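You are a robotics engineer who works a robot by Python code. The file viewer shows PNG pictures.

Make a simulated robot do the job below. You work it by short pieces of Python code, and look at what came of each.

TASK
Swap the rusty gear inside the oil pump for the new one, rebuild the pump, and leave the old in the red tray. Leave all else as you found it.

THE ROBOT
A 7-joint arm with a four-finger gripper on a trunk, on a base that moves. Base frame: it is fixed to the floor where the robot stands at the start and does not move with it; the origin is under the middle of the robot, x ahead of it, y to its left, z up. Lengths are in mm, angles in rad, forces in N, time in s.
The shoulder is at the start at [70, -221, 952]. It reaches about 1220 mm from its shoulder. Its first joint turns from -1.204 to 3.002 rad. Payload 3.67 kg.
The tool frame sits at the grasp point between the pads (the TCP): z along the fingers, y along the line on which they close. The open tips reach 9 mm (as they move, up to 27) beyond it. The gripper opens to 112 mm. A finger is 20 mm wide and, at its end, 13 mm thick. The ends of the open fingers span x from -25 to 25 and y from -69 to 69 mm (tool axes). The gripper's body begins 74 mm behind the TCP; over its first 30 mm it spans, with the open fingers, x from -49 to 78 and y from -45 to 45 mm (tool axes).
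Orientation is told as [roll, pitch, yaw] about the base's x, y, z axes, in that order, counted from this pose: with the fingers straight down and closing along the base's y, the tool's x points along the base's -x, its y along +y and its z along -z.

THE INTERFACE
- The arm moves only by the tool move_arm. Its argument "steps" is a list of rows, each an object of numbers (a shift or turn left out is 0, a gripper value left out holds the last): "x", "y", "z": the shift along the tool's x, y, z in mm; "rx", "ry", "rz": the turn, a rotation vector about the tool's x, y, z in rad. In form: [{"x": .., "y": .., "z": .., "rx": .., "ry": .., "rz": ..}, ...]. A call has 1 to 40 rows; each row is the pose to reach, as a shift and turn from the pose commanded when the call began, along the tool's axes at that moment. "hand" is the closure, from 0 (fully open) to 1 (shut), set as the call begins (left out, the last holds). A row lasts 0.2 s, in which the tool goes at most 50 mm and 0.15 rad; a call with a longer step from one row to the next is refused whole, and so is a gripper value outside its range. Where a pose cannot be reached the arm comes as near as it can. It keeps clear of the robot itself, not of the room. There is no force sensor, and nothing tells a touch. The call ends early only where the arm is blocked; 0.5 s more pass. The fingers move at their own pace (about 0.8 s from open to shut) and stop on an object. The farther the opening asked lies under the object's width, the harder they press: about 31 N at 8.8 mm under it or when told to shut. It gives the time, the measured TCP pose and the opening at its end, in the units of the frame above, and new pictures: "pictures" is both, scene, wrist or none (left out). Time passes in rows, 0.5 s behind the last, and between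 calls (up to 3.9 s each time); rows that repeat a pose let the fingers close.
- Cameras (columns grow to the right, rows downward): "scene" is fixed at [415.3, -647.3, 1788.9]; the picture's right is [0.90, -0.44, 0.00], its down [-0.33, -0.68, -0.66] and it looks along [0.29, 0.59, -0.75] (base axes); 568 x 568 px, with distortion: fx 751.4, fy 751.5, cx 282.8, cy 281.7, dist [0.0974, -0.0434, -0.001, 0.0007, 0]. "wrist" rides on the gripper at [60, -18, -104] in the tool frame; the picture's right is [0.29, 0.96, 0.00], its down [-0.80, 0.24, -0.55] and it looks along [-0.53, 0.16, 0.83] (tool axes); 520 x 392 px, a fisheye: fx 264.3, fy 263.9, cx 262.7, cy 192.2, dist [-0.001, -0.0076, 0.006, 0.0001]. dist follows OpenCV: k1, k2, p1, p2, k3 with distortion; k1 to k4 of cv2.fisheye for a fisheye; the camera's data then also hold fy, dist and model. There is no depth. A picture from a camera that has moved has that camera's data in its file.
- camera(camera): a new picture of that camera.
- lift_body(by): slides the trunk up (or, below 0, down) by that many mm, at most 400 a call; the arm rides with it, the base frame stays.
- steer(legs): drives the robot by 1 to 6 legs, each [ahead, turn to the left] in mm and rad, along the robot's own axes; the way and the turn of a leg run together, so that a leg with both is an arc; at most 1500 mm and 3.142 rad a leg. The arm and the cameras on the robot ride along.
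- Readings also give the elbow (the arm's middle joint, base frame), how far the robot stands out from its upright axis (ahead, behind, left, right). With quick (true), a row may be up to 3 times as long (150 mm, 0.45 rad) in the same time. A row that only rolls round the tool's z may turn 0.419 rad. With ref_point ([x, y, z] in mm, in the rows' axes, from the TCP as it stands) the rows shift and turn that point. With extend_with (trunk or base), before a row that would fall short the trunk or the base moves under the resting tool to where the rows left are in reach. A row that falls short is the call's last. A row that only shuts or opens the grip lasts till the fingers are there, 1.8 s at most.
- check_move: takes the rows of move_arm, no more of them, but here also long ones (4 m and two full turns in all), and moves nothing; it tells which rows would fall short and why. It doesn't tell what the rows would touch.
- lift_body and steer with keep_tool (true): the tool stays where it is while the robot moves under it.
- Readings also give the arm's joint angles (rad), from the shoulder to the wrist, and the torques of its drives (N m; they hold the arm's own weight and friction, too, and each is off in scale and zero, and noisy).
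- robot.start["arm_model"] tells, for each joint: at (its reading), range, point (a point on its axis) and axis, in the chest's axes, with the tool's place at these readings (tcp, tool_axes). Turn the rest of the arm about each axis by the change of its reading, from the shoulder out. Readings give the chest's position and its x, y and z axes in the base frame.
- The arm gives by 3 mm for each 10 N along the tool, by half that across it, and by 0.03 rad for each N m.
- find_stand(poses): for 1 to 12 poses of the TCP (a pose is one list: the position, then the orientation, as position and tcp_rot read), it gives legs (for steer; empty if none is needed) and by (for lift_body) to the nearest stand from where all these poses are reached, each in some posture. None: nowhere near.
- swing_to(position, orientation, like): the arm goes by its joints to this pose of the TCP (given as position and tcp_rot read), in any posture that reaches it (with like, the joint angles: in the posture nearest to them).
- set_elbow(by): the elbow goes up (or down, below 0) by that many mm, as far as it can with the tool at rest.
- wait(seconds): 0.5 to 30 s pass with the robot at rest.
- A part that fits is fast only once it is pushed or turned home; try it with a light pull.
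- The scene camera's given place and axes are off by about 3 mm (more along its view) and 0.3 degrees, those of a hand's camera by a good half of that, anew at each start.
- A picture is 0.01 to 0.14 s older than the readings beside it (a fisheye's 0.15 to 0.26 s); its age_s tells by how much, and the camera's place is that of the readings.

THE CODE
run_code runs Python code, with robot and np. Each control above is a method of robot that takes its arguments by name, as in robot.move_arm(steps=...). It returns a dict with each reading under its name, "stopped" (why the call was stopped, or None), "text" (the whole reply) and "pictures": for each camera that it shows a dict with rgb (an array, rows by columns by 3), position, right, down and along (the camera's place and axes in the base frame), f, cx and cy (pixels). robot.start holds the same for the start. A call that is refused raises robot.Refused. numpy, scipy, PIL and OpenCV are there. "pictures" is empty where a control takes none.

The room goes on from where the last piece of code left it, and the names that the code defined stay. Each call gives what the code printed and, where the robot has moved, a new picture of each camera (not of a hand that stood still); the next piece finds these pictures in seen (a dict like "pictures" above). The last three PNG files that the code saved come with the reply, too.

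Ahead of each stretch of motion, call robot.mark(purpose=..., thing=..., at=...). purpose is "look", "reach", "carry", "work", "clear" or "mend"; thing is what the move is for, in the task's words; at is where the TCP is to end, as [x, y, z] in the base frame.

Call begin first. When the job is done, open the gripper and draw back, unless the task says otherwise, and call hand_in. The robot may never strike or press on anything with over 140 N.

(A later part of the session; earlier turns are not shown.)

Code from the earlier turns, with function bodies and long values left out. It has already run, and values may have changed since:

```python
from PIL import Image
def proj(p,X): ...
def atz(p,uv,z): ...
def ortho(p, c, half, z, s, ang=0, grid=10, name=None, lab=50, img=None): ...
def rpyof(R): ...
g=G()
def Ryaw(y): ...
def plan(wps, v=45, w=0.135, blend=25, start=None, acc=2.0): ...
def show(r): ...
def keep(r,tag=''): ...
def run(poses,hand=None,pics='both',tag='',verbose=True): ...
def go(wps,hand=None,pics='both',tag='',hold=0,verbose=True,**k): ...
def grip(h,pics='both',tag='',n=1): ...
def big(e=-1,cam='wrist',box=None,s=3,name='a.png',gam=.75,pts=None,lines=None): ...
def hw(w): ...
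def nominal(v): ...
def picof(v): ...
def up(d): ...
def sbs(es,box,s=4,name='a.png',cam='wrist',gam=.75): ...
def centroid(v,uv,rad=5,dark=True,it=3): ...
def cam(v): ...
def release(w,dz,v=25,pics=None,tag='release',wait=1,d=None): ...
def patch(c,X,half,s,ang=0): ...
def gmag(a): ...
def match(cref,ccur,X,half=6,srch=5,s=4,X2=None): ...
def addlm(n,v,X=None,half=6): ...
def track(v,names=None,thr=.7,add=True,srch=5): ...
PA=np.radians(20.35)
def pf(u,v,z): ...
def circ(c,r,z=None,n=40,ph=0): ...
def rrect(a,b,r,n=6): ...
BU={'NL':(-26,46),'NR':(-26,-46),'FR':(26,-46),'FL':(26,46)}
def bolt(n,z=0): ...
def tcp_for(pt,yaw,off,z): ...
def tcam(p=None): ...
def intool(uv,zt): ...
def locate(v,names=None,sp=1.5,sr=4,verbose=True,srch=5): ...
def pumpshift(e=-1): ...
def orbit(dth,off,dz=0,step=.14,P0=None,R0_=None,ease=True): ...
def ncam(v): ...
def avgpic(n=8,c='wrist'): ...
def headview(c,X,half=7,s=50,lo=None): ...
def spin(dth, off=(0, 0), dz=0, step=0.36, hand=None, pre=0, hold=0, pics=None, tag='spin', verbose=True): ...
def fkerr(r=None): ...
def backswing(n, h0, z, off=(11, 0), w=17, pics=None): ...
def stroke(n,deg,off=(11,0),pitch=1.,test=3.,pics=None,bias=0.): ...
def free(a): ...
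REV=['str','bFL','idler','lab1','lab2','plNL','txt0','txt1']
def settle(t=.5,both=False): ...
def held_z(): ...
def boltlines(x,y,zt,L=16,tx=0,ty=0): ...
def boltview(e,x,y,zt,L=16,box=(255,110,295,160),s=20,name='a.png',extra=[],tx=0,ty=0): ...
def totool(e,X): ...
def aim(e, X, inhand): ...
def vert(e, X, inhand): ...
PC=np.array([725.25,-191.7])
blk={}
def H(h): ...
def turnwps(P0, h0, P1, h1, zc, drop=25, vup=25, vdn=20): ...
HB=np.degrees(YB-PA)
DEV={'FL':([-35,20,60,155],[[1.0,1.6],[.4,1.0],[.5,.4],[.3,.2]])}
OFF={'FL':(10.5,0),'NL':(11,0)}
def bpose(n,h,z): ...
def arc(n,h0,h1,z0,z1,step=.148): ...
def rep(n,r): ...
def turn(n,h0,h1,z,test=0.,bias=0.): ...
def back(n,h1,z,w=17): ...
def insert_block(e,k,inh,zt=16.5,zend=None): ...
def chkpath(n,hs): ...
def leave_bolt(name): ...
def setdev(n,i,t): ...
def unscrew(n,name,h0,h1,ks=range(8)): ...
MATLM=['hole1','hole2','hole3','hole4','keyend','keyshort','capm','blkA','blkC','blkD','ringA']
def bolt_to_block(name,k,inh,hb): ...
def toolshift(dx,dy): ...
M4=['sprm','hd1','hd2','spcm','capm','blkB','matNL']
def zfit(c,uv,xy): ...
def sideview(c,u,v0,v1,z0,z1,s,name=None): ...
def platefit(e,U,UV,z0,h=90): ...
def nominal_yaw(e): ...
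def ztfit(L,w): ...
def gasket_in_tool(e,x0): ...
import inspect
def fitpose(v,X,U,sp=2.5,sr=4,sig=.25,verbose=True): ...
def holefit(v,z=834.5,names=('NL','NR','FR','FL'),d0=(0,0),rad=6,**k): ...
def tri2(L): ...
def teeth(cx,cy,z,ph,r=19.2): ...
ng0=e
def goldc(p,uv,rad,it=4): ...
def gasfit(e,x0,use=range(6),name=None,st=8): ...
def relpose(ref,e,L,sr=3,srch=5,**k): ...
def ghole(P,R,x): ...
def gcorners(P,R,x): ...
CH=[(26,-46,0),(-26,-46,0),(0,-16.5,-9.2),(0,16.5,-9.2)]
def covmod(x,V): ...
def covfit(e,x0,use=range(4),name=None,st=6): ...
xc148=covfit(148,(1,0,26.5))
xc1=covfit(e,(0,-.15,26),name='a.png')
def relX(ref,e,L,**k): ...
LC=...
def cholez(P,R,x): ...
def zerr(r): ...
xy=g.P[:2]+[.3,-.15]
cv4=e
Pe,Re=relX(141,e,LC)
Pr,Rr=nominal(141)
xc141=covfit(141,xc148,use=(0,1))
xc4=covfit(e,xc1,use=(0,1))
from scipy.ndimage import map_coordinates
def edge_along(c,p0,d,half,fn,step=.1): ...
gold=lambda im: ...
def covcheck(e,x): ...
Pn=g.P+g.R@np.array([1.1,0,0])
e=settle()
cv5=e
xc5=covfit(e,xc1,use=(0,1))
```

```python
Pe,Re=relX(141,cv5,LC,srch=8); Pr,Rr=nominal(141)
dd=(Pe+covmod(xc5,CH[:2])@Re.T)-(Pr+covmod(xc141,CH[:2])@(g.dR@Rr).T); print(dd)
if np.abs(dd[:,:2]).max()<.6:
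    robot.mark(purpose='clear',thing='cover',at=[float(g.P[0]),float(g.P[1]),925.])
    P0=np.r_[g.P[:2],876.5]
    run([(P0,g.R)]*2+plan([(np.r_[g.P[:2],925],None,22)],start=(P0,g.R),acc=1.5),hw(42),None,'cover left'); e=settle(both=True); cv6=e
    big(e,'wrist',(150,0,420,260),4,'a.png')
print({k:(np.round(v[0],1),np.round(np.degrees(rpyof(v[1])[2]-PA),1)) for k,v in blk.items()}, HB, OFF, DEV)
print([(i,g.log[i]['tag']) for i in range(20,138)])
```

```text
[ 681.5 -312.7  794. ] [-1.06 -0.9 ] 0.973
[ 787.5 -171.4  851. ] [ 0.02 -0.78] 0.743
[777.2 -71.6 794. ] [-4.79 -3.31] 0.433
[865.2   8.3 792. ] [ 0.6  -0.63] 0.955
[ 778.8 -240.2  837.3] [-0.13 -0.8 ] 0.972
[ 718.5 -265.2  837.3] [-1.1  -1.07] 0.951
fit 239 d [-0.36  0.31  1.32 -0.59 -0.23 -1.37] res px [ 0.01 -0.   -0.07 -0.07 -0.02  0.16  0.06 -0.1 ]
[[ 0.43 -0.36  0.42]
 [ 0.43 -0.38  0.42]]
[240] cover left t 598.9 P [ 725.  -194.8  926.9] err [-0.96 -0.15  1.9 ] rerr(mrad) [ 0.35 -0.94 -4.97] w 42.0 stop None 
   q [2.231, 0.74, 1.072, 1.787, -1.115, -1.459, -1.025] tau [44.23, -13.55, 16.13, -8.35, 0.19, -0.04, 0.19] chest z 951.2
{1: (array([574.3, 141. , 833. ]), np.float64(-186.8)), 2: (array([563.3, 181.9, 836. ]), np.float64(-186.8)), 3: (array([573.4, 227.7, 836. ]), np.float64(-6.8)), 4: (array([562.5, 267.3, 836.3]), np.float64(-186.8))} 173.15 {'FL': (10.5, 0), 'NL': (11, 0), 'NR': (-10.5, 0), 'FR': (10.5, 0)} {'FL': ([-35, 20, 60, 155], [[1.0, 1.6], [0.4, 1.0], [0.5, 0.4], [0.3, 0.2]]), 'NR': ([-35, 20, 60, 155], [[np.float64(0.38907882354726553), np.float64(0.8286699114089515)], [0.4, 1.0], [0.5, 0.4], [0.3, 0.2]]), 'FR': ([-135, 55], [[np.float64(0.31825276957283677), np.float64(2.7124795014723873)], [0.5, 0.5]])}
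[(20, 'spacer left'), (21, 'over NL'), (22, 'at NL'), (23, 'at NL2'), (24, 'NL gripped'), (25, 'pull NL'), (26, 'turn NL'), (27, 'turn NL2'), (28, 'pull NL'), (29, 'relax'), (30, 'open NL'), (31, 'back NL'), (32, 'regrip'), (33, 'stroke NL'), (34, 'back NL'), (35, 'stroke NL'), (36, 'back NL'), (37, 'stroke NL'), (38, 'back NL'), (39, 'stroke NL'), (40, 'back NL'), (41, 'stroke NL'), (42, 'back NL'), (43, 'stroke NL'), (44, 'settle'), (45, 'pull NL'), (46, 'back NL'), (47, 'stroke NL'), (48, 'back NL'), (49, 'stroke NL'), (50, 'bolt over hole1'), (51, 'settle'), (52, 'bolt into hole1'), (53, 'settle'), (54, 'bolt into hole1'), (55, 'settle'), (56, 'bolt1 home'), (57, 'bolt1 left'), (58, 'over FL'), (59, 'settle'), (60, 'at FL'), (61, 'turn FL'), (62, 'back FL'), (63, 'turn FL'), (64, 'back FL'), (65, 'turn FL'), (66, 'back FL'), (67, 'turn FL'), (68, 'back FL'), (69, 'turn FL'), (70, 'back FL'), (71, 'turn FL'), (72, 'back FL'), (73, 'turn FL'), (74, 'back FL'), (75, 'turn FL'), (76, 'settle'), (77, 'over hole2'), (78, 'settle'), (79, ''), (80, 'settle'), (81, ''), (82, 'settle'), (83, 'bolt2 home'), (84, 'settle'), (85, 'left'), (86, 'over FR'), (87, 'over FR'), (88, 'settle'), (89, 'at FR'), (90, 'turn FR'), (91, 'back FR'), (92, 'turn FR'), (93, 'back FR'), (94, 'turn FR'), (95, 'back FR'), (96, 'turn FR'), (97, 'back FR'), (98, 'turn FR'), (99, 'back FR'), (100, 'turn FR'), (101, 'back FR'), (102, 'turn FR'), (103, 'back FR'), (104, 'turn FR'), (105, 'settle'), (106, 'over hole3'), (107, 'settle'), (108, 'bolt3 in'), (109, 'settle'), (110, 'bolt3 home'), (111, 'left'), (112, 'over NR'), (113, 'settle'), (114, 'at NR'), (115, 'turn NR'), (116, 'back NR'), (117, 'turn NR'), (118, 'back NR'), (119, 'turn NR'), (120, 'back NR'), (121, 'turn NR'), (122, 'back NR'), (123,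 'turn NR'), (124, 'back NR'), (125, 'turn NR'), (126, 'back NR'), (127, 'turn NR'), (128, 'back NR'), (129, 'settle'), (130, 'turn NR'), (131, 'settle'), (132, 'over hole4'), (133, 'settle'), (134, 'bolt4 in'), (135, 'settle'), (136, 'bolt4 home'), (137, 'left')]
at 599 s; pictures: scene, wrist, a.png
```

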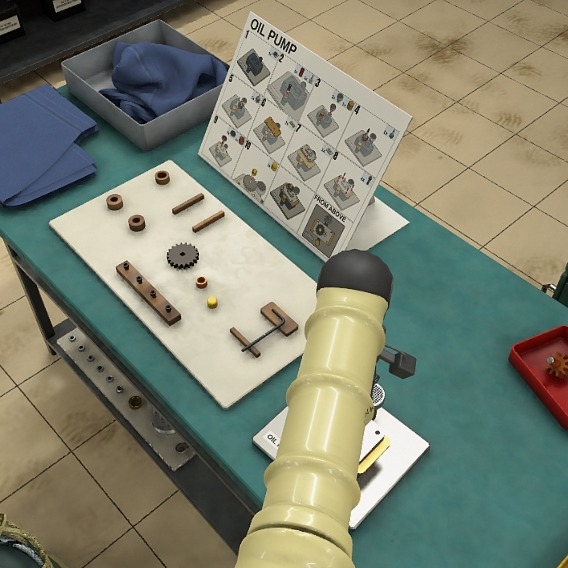

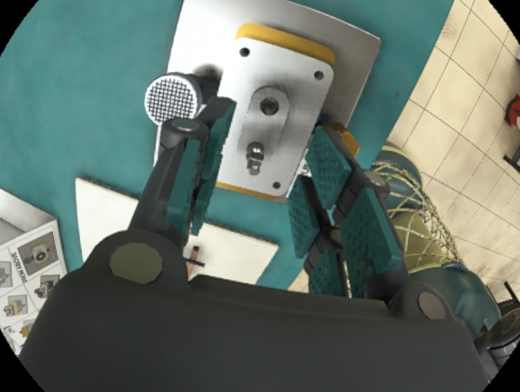

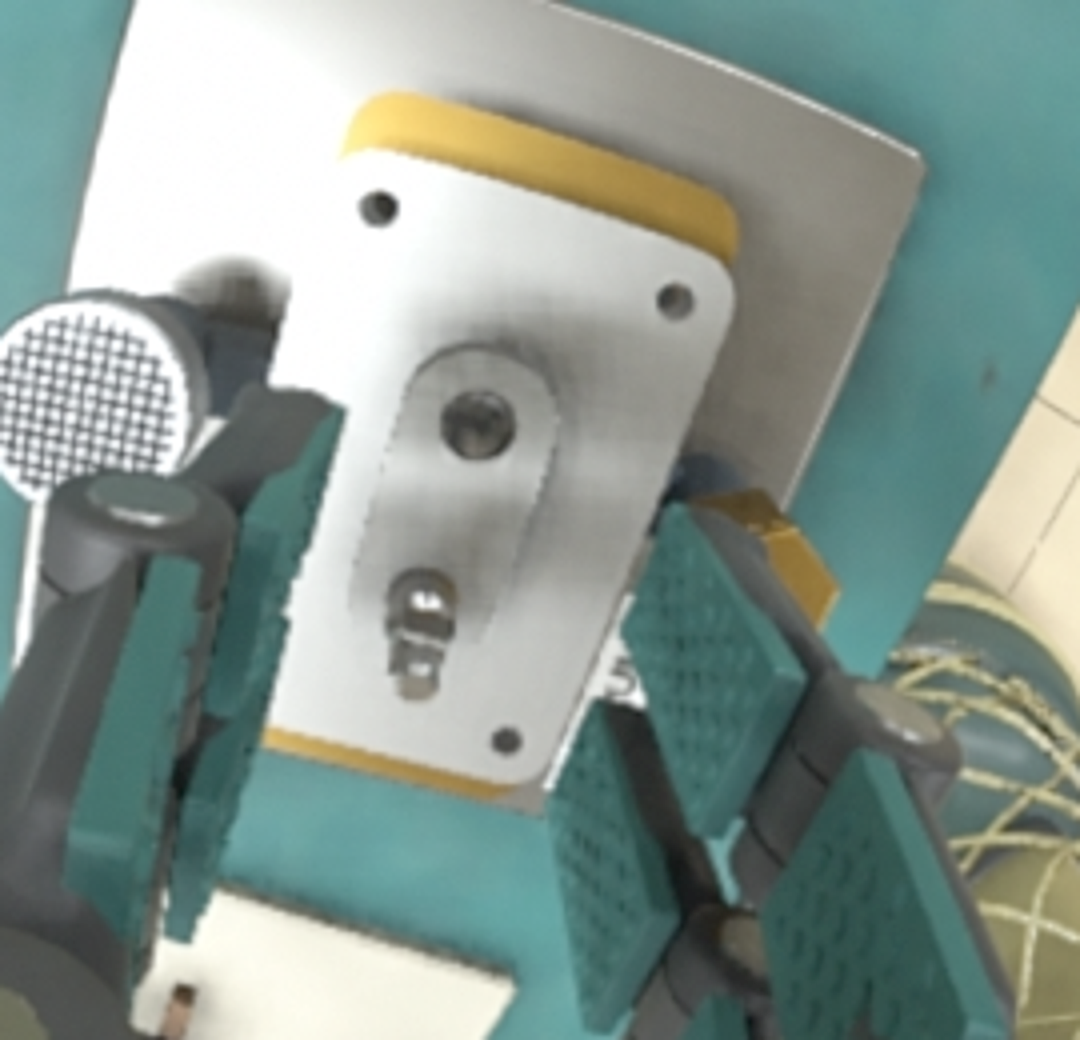

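```python
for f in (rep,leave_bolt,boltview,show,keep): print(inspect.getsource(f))
def hd(R): return np.degrees(rpyof(R)[2]-PA)
for i in list(range(21,30))+list(range(43,64))+list(range(73,92))+list(range(103,117))+list(range(127,138)):
    e=g.log[i]; r=e['r']; 
    tau=r.get('torques',r.get('joint_torques'))
    print(i,e['tag'],e['Pc'].round(1),round(hd(e['Rc']),1),'ze',round(r['position'][2]-e['Pc'][2],1),[k for k in e['pics']], np.round(tau,2)[[0,6]] if tau is not None else list(r.keys()), round(r['opening'],1) if 'opening' in r else '')
```

```text
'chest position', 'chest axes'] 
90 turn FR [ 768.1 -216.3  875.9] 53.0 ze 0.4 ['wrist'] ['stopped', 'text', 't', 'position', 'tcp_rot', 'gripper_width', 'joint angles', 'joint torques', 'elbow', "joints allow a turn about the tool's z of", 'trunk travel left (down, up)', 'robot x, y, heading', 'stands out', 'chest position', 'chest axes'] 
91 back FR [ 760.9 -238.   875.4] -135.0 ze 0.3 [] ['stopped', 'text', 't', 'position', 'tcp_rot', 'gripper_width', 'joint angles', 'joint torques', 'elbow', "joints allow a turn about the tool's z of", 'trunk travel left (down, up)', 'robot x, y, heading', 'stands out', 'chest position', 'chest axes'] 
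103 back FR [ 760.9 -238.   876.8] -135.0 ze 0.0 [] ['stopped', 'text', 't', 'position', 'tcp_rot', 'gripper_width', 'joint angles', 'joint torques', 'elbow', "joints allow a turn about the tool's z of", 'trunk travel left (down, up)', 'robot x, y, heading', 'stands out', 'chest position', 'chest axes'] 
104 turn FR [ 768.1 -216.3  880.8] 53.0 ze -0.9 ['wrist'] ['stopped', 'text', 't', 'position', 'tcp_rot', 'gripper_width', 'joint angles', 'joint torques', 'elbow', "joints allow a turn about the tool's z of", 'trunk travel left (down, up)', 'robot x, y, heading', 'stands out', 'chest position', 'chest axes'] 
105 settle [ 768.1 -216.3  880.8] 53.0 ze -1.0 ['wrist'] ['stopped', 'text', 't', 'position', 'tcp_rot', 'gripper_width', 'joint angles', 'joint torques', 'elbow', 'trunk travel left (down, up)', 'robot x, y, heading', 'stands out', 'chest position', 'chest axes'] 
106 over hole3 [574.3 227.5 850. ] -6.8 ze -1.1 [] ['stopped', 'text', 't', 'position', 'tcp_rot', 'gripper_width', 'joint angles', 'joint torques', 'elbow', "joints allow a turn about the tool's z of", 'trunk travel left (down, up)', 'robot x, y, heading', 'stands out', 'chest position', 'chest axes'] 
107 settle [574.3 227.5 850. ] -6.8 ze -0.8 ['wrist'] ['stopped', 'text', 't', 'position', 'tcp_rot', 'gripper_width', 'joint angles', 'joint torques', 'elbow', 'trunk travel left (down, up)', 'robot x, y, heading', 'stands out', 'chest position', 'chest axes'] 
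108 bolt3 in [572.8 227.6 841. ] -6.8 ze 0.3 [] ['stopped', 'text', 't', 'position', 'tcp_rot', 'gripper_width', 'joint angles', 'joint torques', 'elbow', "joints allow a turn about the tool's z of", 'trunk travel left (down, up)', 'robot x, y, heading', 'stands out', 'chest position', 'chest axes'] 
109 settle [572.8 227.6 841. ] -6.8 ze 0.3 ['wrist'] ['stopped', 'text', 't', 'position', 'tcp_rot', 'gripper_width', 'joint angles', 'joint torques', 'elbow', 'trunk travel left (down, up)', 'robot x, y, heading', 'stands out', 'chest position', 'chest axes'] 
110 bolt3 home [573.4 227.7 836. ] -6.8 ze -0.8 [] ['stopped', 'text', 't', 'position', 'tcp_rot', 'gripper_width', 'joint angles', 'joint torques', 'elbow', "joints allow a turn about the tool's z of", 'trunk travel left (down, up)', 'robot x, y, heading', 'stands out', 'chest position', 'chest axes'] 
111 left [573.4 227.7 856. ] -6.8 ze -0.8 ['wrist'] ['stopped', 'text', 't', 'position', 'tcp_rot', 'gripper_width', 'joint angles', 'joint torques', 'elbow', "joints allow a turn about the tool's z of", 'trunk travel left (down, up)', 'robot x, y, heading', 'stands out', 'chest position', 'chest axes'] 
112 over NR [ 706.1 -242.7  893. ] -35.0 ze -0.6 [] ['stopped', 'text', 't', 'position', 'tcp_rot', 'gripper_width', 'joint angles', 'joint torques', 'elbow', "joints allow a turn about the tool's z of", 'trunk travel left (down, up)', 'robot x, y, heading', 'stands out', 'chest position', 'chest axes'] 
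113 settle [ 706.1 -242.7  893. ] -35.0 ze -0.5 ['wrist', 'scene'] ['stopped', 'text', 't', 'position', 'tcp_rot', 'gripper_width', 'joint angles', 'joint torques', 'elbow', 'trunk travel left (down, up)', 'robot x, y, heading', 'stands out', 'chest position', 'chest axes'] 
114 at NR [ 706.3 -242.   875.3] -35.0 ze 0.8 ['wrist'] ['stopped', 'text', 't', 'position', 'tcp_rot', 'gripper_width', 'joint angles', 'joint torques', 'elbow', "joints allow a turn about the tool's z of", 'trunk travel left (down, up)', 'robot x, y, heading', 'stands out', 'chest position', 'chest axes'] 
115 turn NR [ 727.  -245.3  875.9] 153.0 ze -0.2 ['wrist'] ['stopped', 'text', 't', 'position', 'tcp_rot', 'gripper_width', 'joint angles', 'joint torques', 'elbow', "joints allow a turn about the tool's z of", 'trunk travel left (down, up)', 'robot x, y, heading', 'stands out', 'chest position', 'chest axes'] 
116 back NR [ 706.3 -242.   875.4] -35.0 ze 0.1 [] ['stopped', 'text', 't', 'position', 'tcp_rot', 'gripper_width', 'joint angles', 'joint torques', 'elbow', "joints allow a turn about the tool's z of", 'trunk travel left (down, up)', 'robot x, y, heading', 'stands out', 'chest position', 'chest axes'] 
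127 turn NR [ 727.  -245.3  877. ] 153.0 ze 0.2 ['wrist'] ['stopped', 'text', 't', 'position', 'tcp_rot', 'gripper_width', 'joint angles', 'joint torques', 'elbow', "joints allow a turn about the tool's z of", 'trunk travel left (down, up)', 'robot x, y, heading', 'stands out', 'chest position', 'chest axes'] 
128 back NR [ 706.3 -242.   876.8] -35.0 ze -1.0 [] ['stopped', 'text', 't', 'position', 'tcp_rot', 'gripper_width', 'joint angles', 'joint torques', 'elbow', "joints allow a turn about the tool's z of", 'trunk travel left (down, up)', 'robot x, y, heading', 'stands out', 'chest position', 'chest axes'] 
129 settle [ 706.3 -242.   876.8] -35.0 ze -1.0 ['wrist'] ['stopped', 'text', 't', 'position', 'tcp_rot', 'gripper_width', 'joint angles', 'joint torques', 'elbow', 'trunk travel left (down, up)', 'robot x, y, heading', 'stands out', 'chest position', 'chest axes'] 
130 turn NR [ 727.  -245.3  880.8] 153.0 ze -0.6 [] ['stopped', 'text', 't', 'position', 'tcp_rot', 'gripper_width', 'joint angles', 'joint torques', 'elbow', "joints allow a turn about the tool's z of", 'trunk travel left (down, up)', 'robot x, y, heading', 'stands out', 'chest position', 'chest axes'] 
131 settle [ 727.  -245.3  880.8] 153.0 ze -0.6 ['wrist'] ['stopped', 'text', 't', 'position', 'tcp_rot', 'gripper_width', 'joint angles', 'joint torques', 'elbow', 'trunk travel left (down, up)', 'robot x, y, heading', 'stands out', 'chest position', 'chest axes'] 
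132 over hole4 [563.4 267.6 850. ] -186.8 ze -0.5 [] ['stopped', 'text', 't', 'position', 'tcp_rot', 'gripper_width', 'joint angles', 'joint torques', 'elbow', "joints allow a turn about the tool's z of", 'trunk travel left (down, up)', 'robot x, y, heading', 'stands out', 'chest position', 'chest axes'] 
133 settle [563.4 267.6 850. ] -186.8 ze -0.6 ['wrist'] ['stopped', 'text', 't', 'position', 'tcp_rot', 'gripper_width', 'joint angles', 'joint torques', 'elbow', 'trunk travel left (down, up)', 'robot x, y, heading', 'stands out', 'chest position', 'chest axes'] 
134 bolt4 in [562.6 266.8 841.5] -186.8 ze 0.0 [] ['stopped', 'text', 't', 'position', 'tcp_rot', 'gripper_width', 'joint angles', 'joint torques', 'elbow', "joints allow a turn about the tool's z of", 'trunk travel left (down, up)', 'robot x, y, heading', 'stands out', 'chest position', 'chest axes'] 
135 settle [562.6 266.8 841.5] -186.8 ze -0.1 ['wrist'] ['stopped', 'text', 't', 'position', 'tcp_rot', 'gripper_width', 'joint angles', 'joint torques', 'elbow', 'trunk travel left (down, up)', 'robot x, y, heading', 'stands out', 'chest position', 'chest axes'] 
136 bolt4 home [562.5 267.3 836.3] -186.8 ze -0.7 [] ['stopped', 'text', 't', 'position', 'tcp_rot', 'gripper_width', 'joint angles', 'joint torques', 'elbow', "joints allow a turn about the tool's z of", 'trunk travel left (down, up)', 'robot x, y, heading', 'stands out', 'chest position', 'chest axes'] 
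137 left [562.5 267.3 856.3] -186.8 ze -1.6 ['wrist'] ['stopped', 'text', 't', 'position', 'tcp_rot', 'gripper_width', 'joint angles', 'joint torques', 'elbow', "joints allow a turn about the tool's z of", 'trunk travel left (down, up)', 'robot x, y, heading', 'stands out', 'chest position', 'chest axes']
at 599 s; pictures: none, as the robot has not moved
```

```python
for i in list(range(22,30))+[33,35,43,45,47,49,54,56,60,61,63,65,73,75,81,83,89,90,92,102,104,110,114,115,117,127,130,136]:
    e=g.log[i]; r=e['r']; tau=r['joint torques']
    print(i,e['tag'],e['Pc'].round(1),round(hd(e['Rc'])),'ze',round(r['position'][2]-e['Pc'][2],1),'tau',tau[0],tau[6],'w',r['gripper_width'],'q7',r['joint angles'][6])
sbs([76,105,131],(220,70,340,200),4,'a.png'); sbs([84,109,135],(220,70,340,200),4,'b.png')
```

```text
22 at NL [ 692.7 -150.8  876. ] 20 ze 0.4 tau 40.85 0.05 w 18.9 q7 0.042
23 at NL2 [ 692.4 -151.9  873.5] 20 ze 2.4 tau 39.69 0.25 w 18.9 q7 0.044
24 NL gripped [ 692.4 -151.9  873.5] 20 ze 0.6 tau 39.6 0.12 w 10.2 q7 0.044
25 pull NL [ 692.4 -151.9  879. ] 20 ze -4.9 tau 46.98 0.01 w 10.2 q7 0.042
26 turn NL [ 686.6 -148.3  875.5] 55 ze -0.6 tau 42.65 0.1 w 9.5 q7 -0.466
27 turn NL2 [ 673.  -160.9  876.5] -190 ze -0.9 tau 44.43 0.27 w 8.5 q7 -2.314
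28 pull NL [ 673.  -160.9  880. ] -190 ze -4.3 tau 48.55 0.14 w 8.5 q7 -2.318
29 relax [ 673.  -160.9  876. ] -190 ze -0.3 tau 41.1 0.15 w 8.5 q7 -2.314
33 stroke NL [ 676.6 -165.5  878.3] -160 ze -2.9 tau 44.7 0.16 w 10.1 q7 -2.831
35 stroke NL [ 677.2 -166.2  878.7] -155 ze -3.3 tau 47.1 0.02 w 9.9 q7 -2.915
43 stroke NL [ 677.2 -166.2  880.7] -155 ze -1.7 tau 45.9 0.18 w 8.7 q7 -2.911
45 pull NL [ 677.2 -166.2  883.2] -155 ze -4.1 tau 49.12 0.11 w 8.7 q7 -2.911
47 stroke NL [ 677.2 -166.2  880.5] -155 ze -2.8 tau 43.61 0.19 w 8.8 q7 -2.908
49 stroke NL [ 677.2 -166.2  881. ] -155 ze 0.4 tau 42.97 0.15 w 10.1 q7 -2.909
54 bolt into hole1 [574.6 141.1 838. ] -187 ze -0.6 tau 43.74 0.23 w 10.1 q7 -1.93
56 bolt1 home [574.3 141.  833. ] -187 ze 3.1 tau 40.68 0.22 w 10.1 q7 -1.923
60 at FL [ 742.8 -143.8  875.3] -35 ze -0.6 tau 43.28 -0.01 w 16.4 q7 0.569
61 turn FL [ 722.9 -138.5  875.8] 153 ze -0.9 tau 45.0 0.36 w 10.2 q7 -2.121
63 turn FL [ 722.9 -138.5  876. ] 153 ze 0.5 tau 42.91 0.35 w 8.7 q7 -2.114
65 turn FL [ 722.9 -138.5  875.9] 153 ze 0.1 tau 45.86 0.3 w 9.7 q7 -2.114
73 turn FL [ 722.9 -138.5  877. ] 153 ze -0.0 tau 46.25 0.01 w 9.7 q7 -2.105
75 turn FL [ 722.9 -138.5  880.8] 153 ze -0.6 tau 45.52 0.22 w 9.7 q7 -2.108
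81  [562.9 182.4 841.3] -187 ze 0.4 tau 43.52 0.08 w 9.7 q7 -1.927
83 bolt2 home [563.3 181.9 836. ] -187 ze 0.8 tau 43.36 0.05 w 9.7 q7 -1.923
89 at FR [ 760.9 -238.   875.3] -135 ze 0.1 tau 44.82 0.18 w 16.8 q7 1.658
90 turn FR [ 768.1 -216.3  875.9] 53 ze 0.4 tau 44.05 0.26 w 8.8 q7 -0.77
92 turn FR [ 768.1 -216.3  875.9] 53 ze 0.5 tau 44.78 0.22 w 8.9 q7 -0.764
102 turn FR [ 768.1 -216.3  877. ] 53 ze 0.3 tau 48.06 0.11 w 9.5 q7 -0.761
104 turn FR [ 768.1 -216.3  880.8] 53 ze -0.9 tau 45.83 0.2 w 9.7 q7 -0.759
110 bolt3 home [573.4 227.7 836. ] -7 ze -0.8 tau 35.58 0.15 w 9.7 q7 0.742
114 at NR [ 706.3 -242.   875.3] -35 ze 0.8 tau 40.83 0.05 w 16.7 q7 0.623
115 turn NR [ 727.  -245.3  875.9] 153 ze -0.2 tau 41.76 0.17 w 9.9 q7 -2.244
117 turn NR [ 727.  -245.3  875.9] 153 ze 1.6 tau 41.21 0.16 w 8.8 q7 -2.246
127 turn NR [ 727.  -245.3  877. ] 153 ze 0.2 tau 42.31 0.11 w 9.6 q7 -2.229
130 turn NR [ 727.  -245.3  880.8] 153 ze -0.6 tau 43.93 0.05 w 9.5 q7 -2.229
136 bolt4 home [562.5 267.3 836.3] -187 ze -0.7 tau 43.61 0.34 w 9.5 q7 -1.901
at 599 s; pictures: a.png, b.png
```

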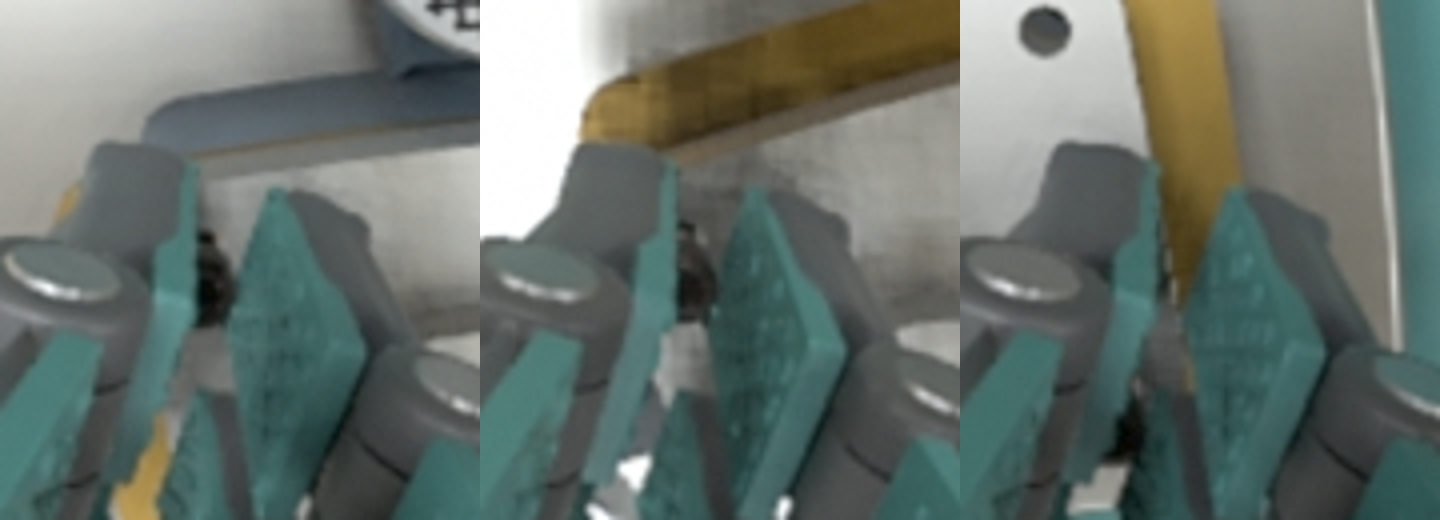

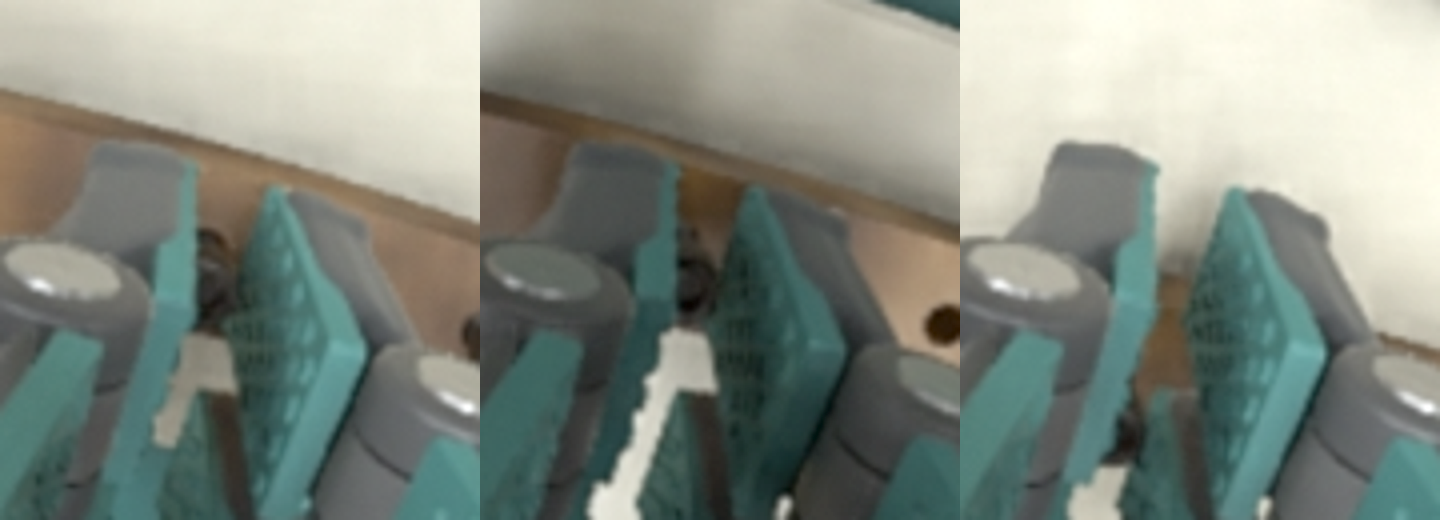

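```python
ims=[big(i,'wrist',(60,0,480,280),1.6,None) for i in (44,76,105,131)]
Image.fromarray(np.vstack([np.hstack(ims[:2]),np.hstack(ims[2:])])).save('a.png')
print(REV, M4, MATLM)
big(ng0,'wrist',(10,0,200,50),6,'b.png');
```

```text
['str', 'bFL', 'idler', 'lab1', 'lab2', 'plNL', 'txt0', 'txt1'] ['sprm', 'hd1', 'hd2', 'spcm', 'capm', 'blkB', 'matNL'] ['hole1', 'hole2', 'hole3', 'hole4', 'keyend', 'keyshort', 'capm', 'blkA', 'blkC', 'blkD', 'ringA']
at 599 s; pictures: a.png, b.png
```

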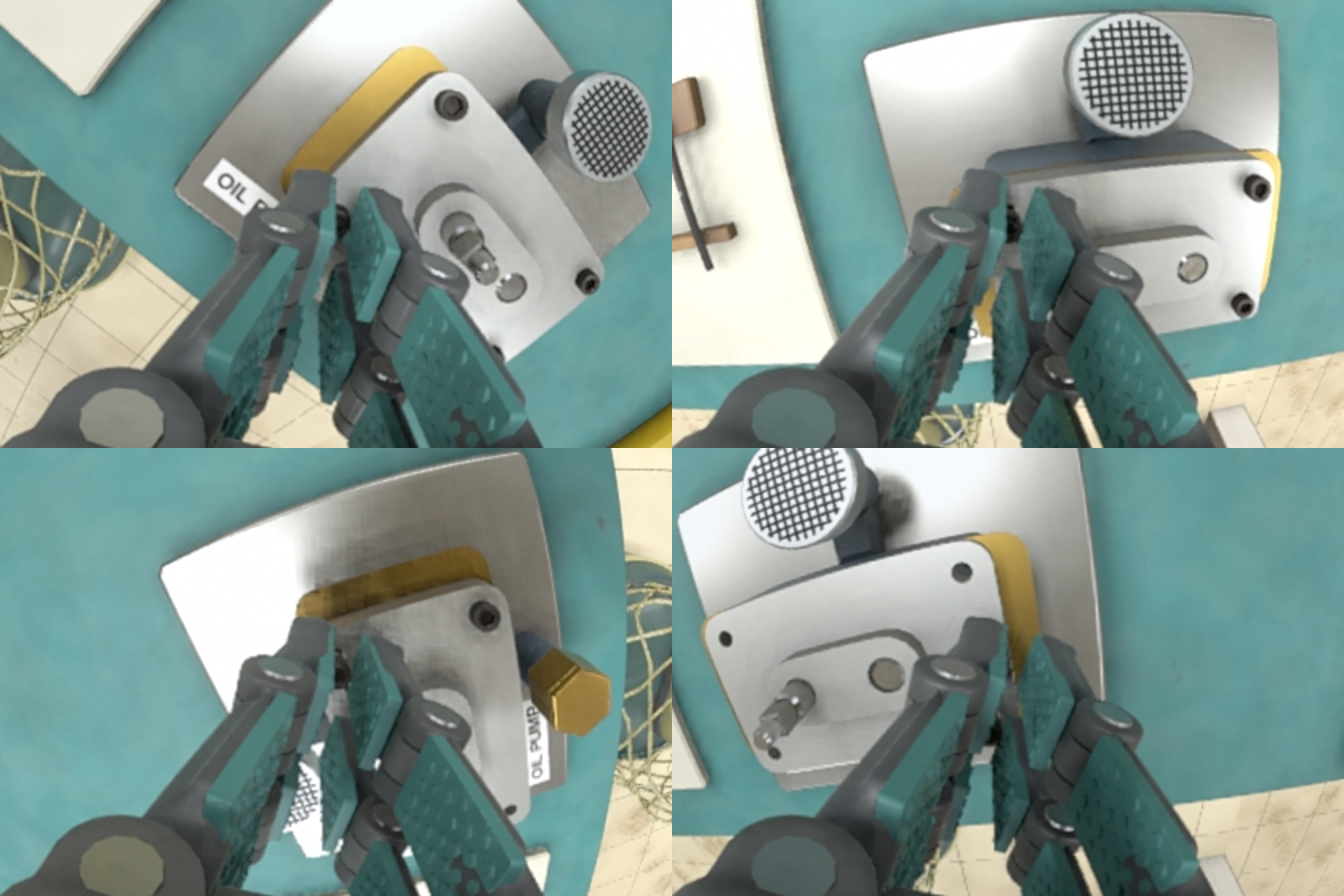

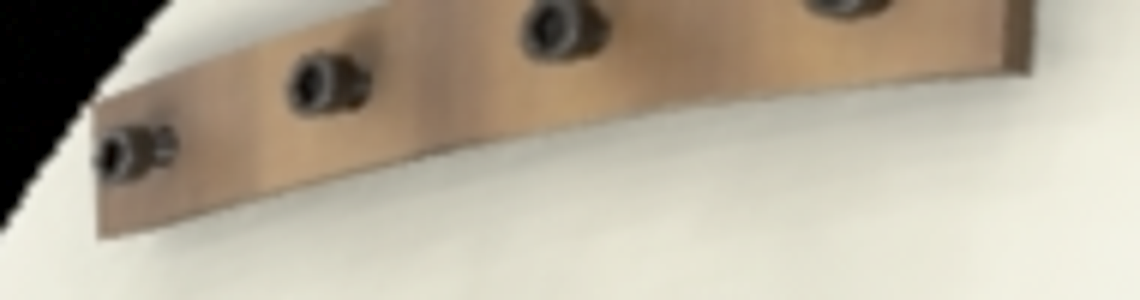

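```python
HOLE={1:(585.6,143.3),2:(574.0,184.4),3:(563.7,224.8),4:(553.05,265.0)}
def fetch(k,h,off,dev=(.6,.6),z=835.5,zc=(925,880),w=20):
    Pb,Rb=tcp_for(np.array(HOLE[k])-dev,H(h),(off,0),z)
    robot.mark(purpose='reach',thing='bolt',at=Pb.tolist())
    wp=turnwps(g.P,g.head,Pb,h,zc,vup=25,vdn=16)
    if g.P[2]>=zc[0]-6: wp=wp[1:]
    r=go(wp,hand=hw(w),pics=None,tag='at bolt%d'%k); g.head=h
    return settle()
e=fetch(4,53,10.8); b4=e
boltview(e,10.8,-.2,18,box=(250,110,300,165),s=12)
```

```text
[242] at bolt4 t 603.1 P [555.9 275.6 837.2] err [0.36 0.85 1.7 ] rerr(mrad) [-2.58  1.82 -5.2 ] w 20.0 stop None 
   q [2.218, -0.056, 1.154, 1.733, -0.927, -1.11, 0.213] tau [43.87, 10.87, 13.11, -10.34, 0.06, 0.24, 0.15] chest z 951.6
at 604 s; pictures: scene, wrist, a.png
```

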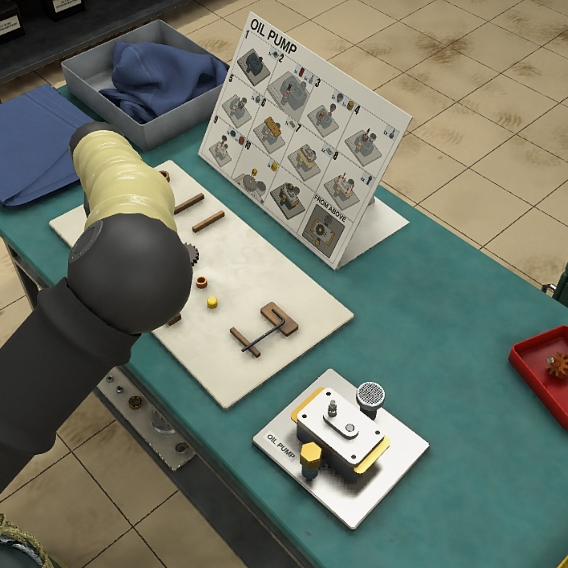

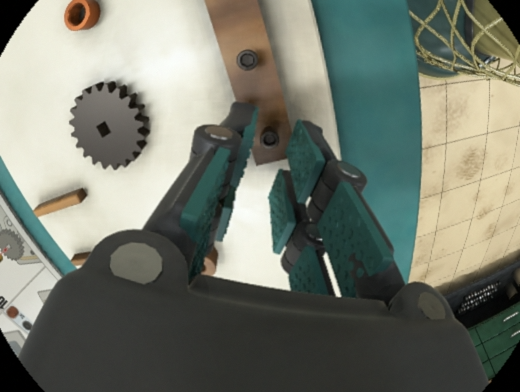

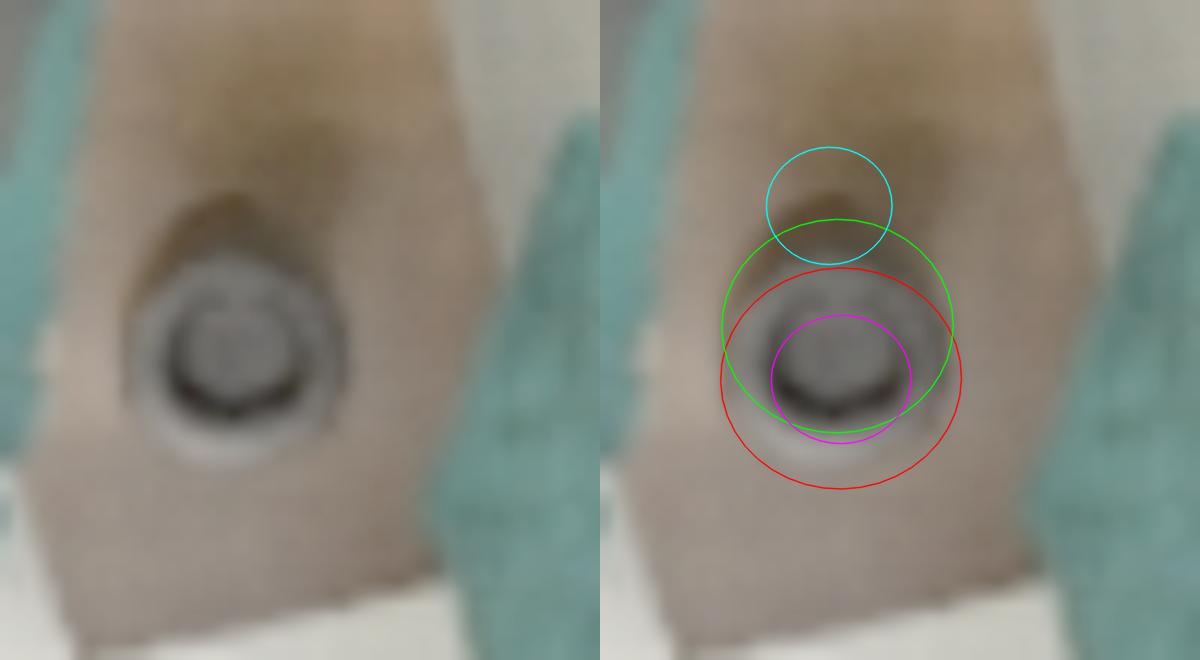

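```python
Pn=g.P+[0,0,-2.2]
run([(Pn,g.R)]*1,None,None,'sink'); grip(1,pics=None,tag='grip bolt',n=2)
robot.mark(purpose='carry',thing='bolt',at=bpose('FR',53,878)[0].tolist())
go([(g.P+[0,0,30],None,12)],pics=None,tag='bolt up',acc=1.5); e=settle(); b4u=e
boltview(e,10.8,-.2,17.5,box=(250,110,300,165),s=12)
```

```text
[244] sink t 604.2 P [556.2 275.3 833.8] err [0.66 0.55 0.5 ] rerr(mrad) [-2.58  1.82 -5.2 ] w 20.0 stop None 
   q [2.218, -0.056, 1.152, 1.735, -0.929, -1.108, 0.213] tau [43.69, 10.63, 12.23, -10.68, 0.17, 0.19, 0.2] chest z 951.7
[245] grip bolt t 605.2 P [556.4 275.3 833.6] err [0.86 0.55 0.3 ] rerr(mrad) [-2.58  1.82 -5.2 ] w 9.6 stop None 
   q [2.217, -0.056, 1.152, 1.735, -0.929, -1.108, 0.213] tau [42.48, 10.71, 12.9, -11.17, 0.07, -0.02, 0.21] chest z 951.7
[246] bolt up t 606.4 P [557.2 274.1 863.8] err [ 1.66 -0.65  0.5 ] rerr(mrad) [-2.58  1.82 -5.2 ] w 9.6 stop None 
   q [2.246, -0.044, 1.171, 1.721, -0.894, -1.143, 0.192] tau [43.39, 11.07, 12.59, -10.97, 0.04, 0.17, 0.16] chest z 951.7
at 607 s; pictures: scene, wrist, a.png
```

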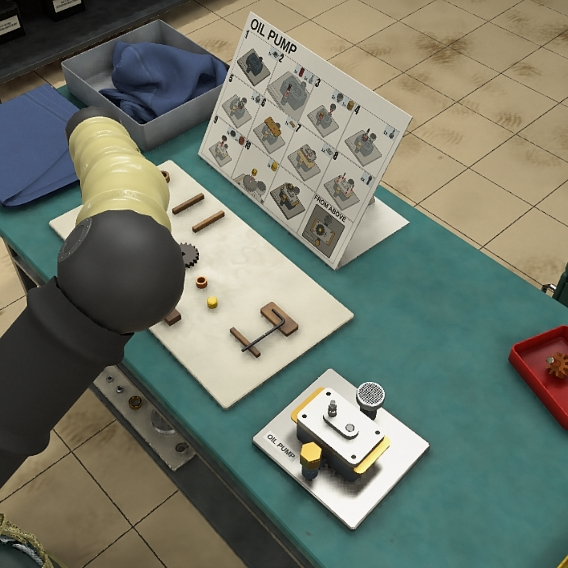

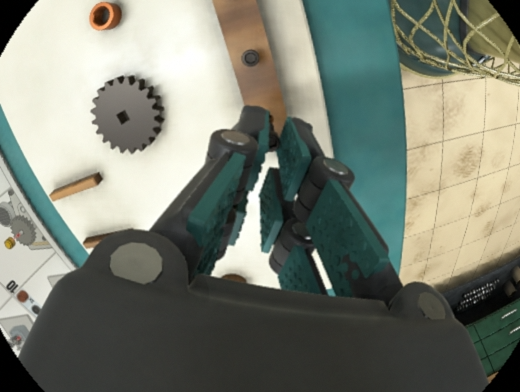

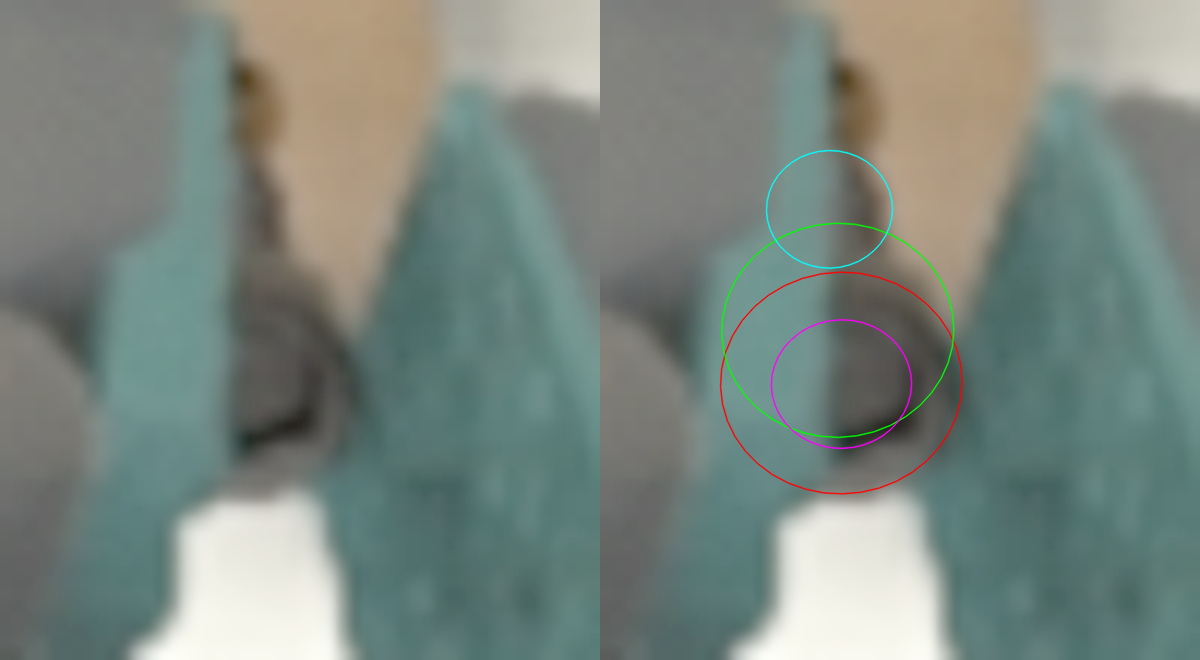

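```python
def carry(n,h,x,dev,z=897,zc=945):
    Pb,Rb=tcp_for(bolt(n)[:2]-dev,H(h),(x,-.2),z)
    P0=g.P.copy(); h0=g.head; A=P0+[0,0,0]
    d=Pb-P0; d[2]=0
    wp=[(P0+d*.15+[0,0,(zc-P0[2])*.8],Ryaw(H(h0+(h-h0)*.15))),(np.r_[(P0+d*.55)[:2],zc],Ryaw(H(h0+(h-h0)*.55))),(np.r_[Pb[:2],zc],Rb),(Pb,Rb,18)]
    r=go(wp,pics=None,tag='over '+n); g.head=h
    return settle(both=True)
e=carry('FR',53,10.8,(.5,1.2)); fr0=e
c=ncam(e); hc={n:bolt(n,850.3) for n in BU}
big(c,None,(130,0,450,260),3.3,'a.png',lines=[circ(hc[n],3.3) for n in hc]);
```

```text
[248] over FR t 610.9 P [ 769.8 -216.   899.3] err [1.77 0.58 2.3 ] rerr(mrad) [-0.67  1.25 -2.2 ] w 9.6 stop None 
   q [2.229, 0.696, 0.967, 1.691, -1.096, -1.389, -0.478] tau [47.42, -12.65, 16.18, -9.19, 0.18, 0.17, 0.05] chest z 953.0
at 611 s; pictures: scene, wrist, a.png
```

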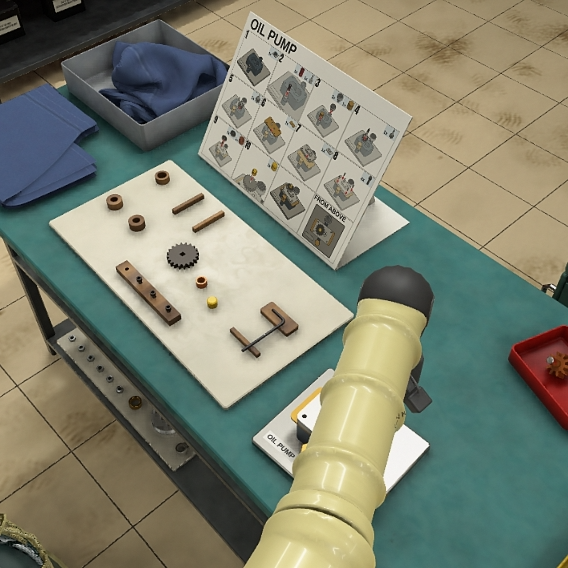

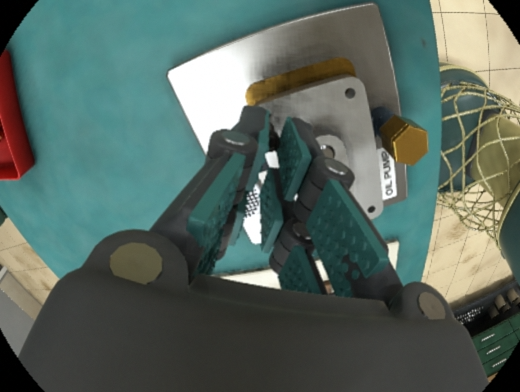

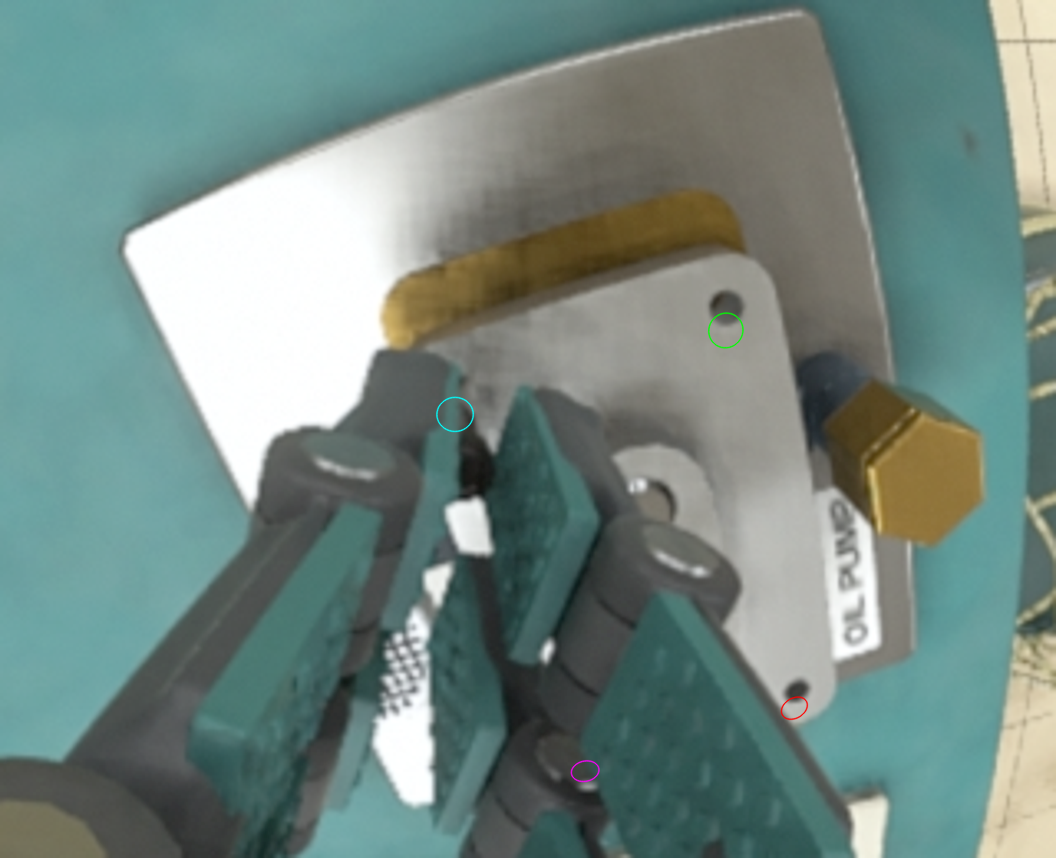

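```python
c=ncam(fr0)
U=[centroid(fr0,(350,93),rad=7),centroid(fr0,(371.5,209),rad=5)]
fitpose(fr0,[hc['NR'],hc['NL']],U,sr=2.5,sp=4); print('hole in tool',totool(fr0,hc['FR']))
c5=ncam(105)
LF=[(atz(c5,(160,78),794),12),(atz(c5,(387,4),794),12),(atz(c5,(256,92),837.3),6),(atz(c5,(360,65),837.3),6),(atz(c5,(418,152),852),16),(atz(c5,(397,190),795),14)]
Pe,Re=relX(105,fr0,LF,srch=9,sp=4); Pr,Rr=nominal(105); Rr=g.dR@Rr
print('removal bolt in tool now',(Pr+Rr@np.array([10.8,-.2,30])-Pe)@Re)
boltview(105,10.8,-.2,17,L=20,box=(250,110,300,165),s=12)
```

```text
fit 249 d [0.01 4.13 1.2  0.1  0.04 0.05] res px [-0.01  0.01  0.01  0.  ]
hole in tool [13.31 -1.51 47.94]
[ 844.6 -252.2  794. ] [ 0.24 -0.99] 0.983
[ 679.7 -313.1  794. ] [ 2.81 -2.3 ] 0.963
[ 772.4 -246.5  837.3] [ 0.08 -2.61] 0.83
[ 713.9 -265.6  837.3] [-1.81 -2.4 ] 0.951
[ 671.9 -219.4  852. ] [-0.91 -3.47] 0.868
[ 641.5 -154.5  795. ] [-0.44 -2.36] 0.873
fit 249 d [-0.08  1.27  1.84  0.39  0.59 -3.18] res px [ 0.07 -0.58 -4.17  0.54 -0.38  0.11  0.67 -0.17  0.02  0.2   0.15 -0.12]
removal bolt in tool now [11.59 -0.72 48.02]
at 611 s; pictures: a.png
```

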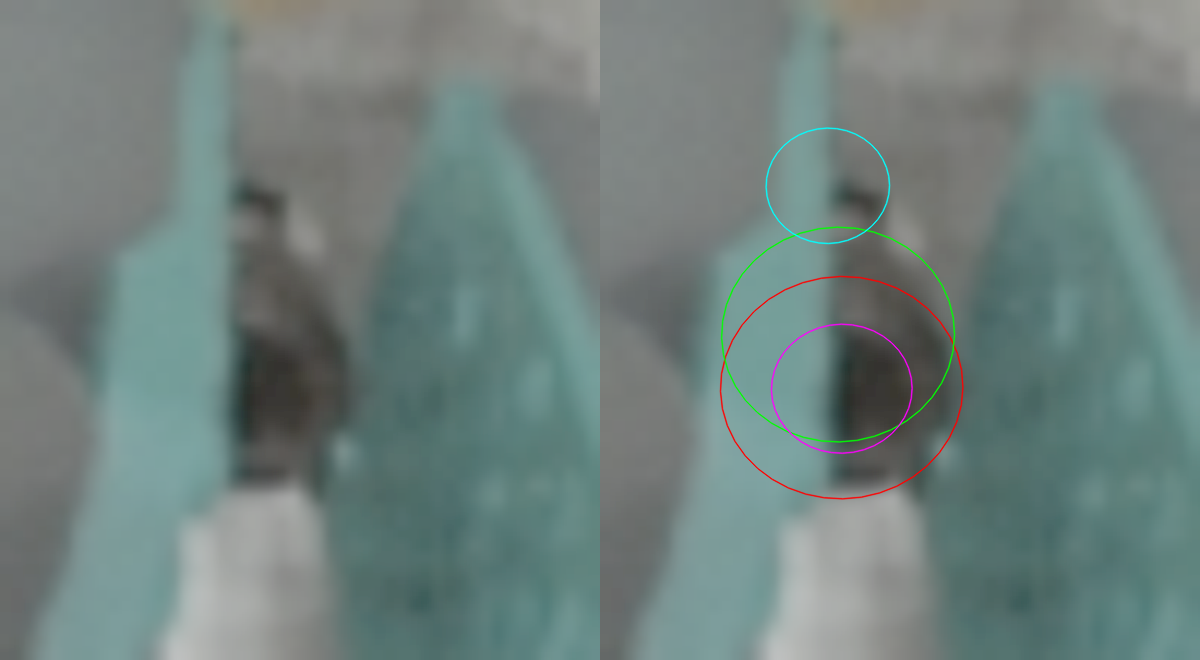

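```python
pa=avgpic(6); g.log[fr0]['pics']['wrist']=pa
boltview(fr0,10.8,-.2,17,L=20,box=(255,105,295,160),s=15,extra=[circ((13.3,-1.5,48),3.3),circ((12.3,-1.25,48),3.3)])
c=ncam(fr0); fitpose(fr0,[hc['NR'],hc['NL']],U,sr=2.5,sp=4)
ortho(cam(fr0),PC,(45,75),850.3,7,ang=PA,grid=0,name=None)
t=np.linspace(0,2*np.pi,81); ol=[]
def rrect(a,b,r,z):
    P=[]
    for k,(sx,sy) in enumerate(((1,1),(-1,1),(-1,-1),(1,-1))):
        for q in np.linspace(0,np.pi/2,8)+k*np.pi/2: P.append(pf(sx*(a-r)+r*np.cos(q),sy*(b-r)+r*np.sin(q),z))
    return np.array(P+P[:1])
big(cam(fr0),None,(235,45,395,230),5.5,'b.png',lines=[rrect(36,56,10,850.3),rrect(36,68,8,837.5)]+[circ(hc[n],3.3) for n in hc]);
```

```text
frame diffs [2.2, 5.9, 2.3, 4.2, 8.0, 2.2]
fit 249 d [0.01 4.13 1.2  0.1  0.04 0.05] res px [-0.01  0.01  0.01  0.  ]
at 611 s; pictures: a.png, b.png
```

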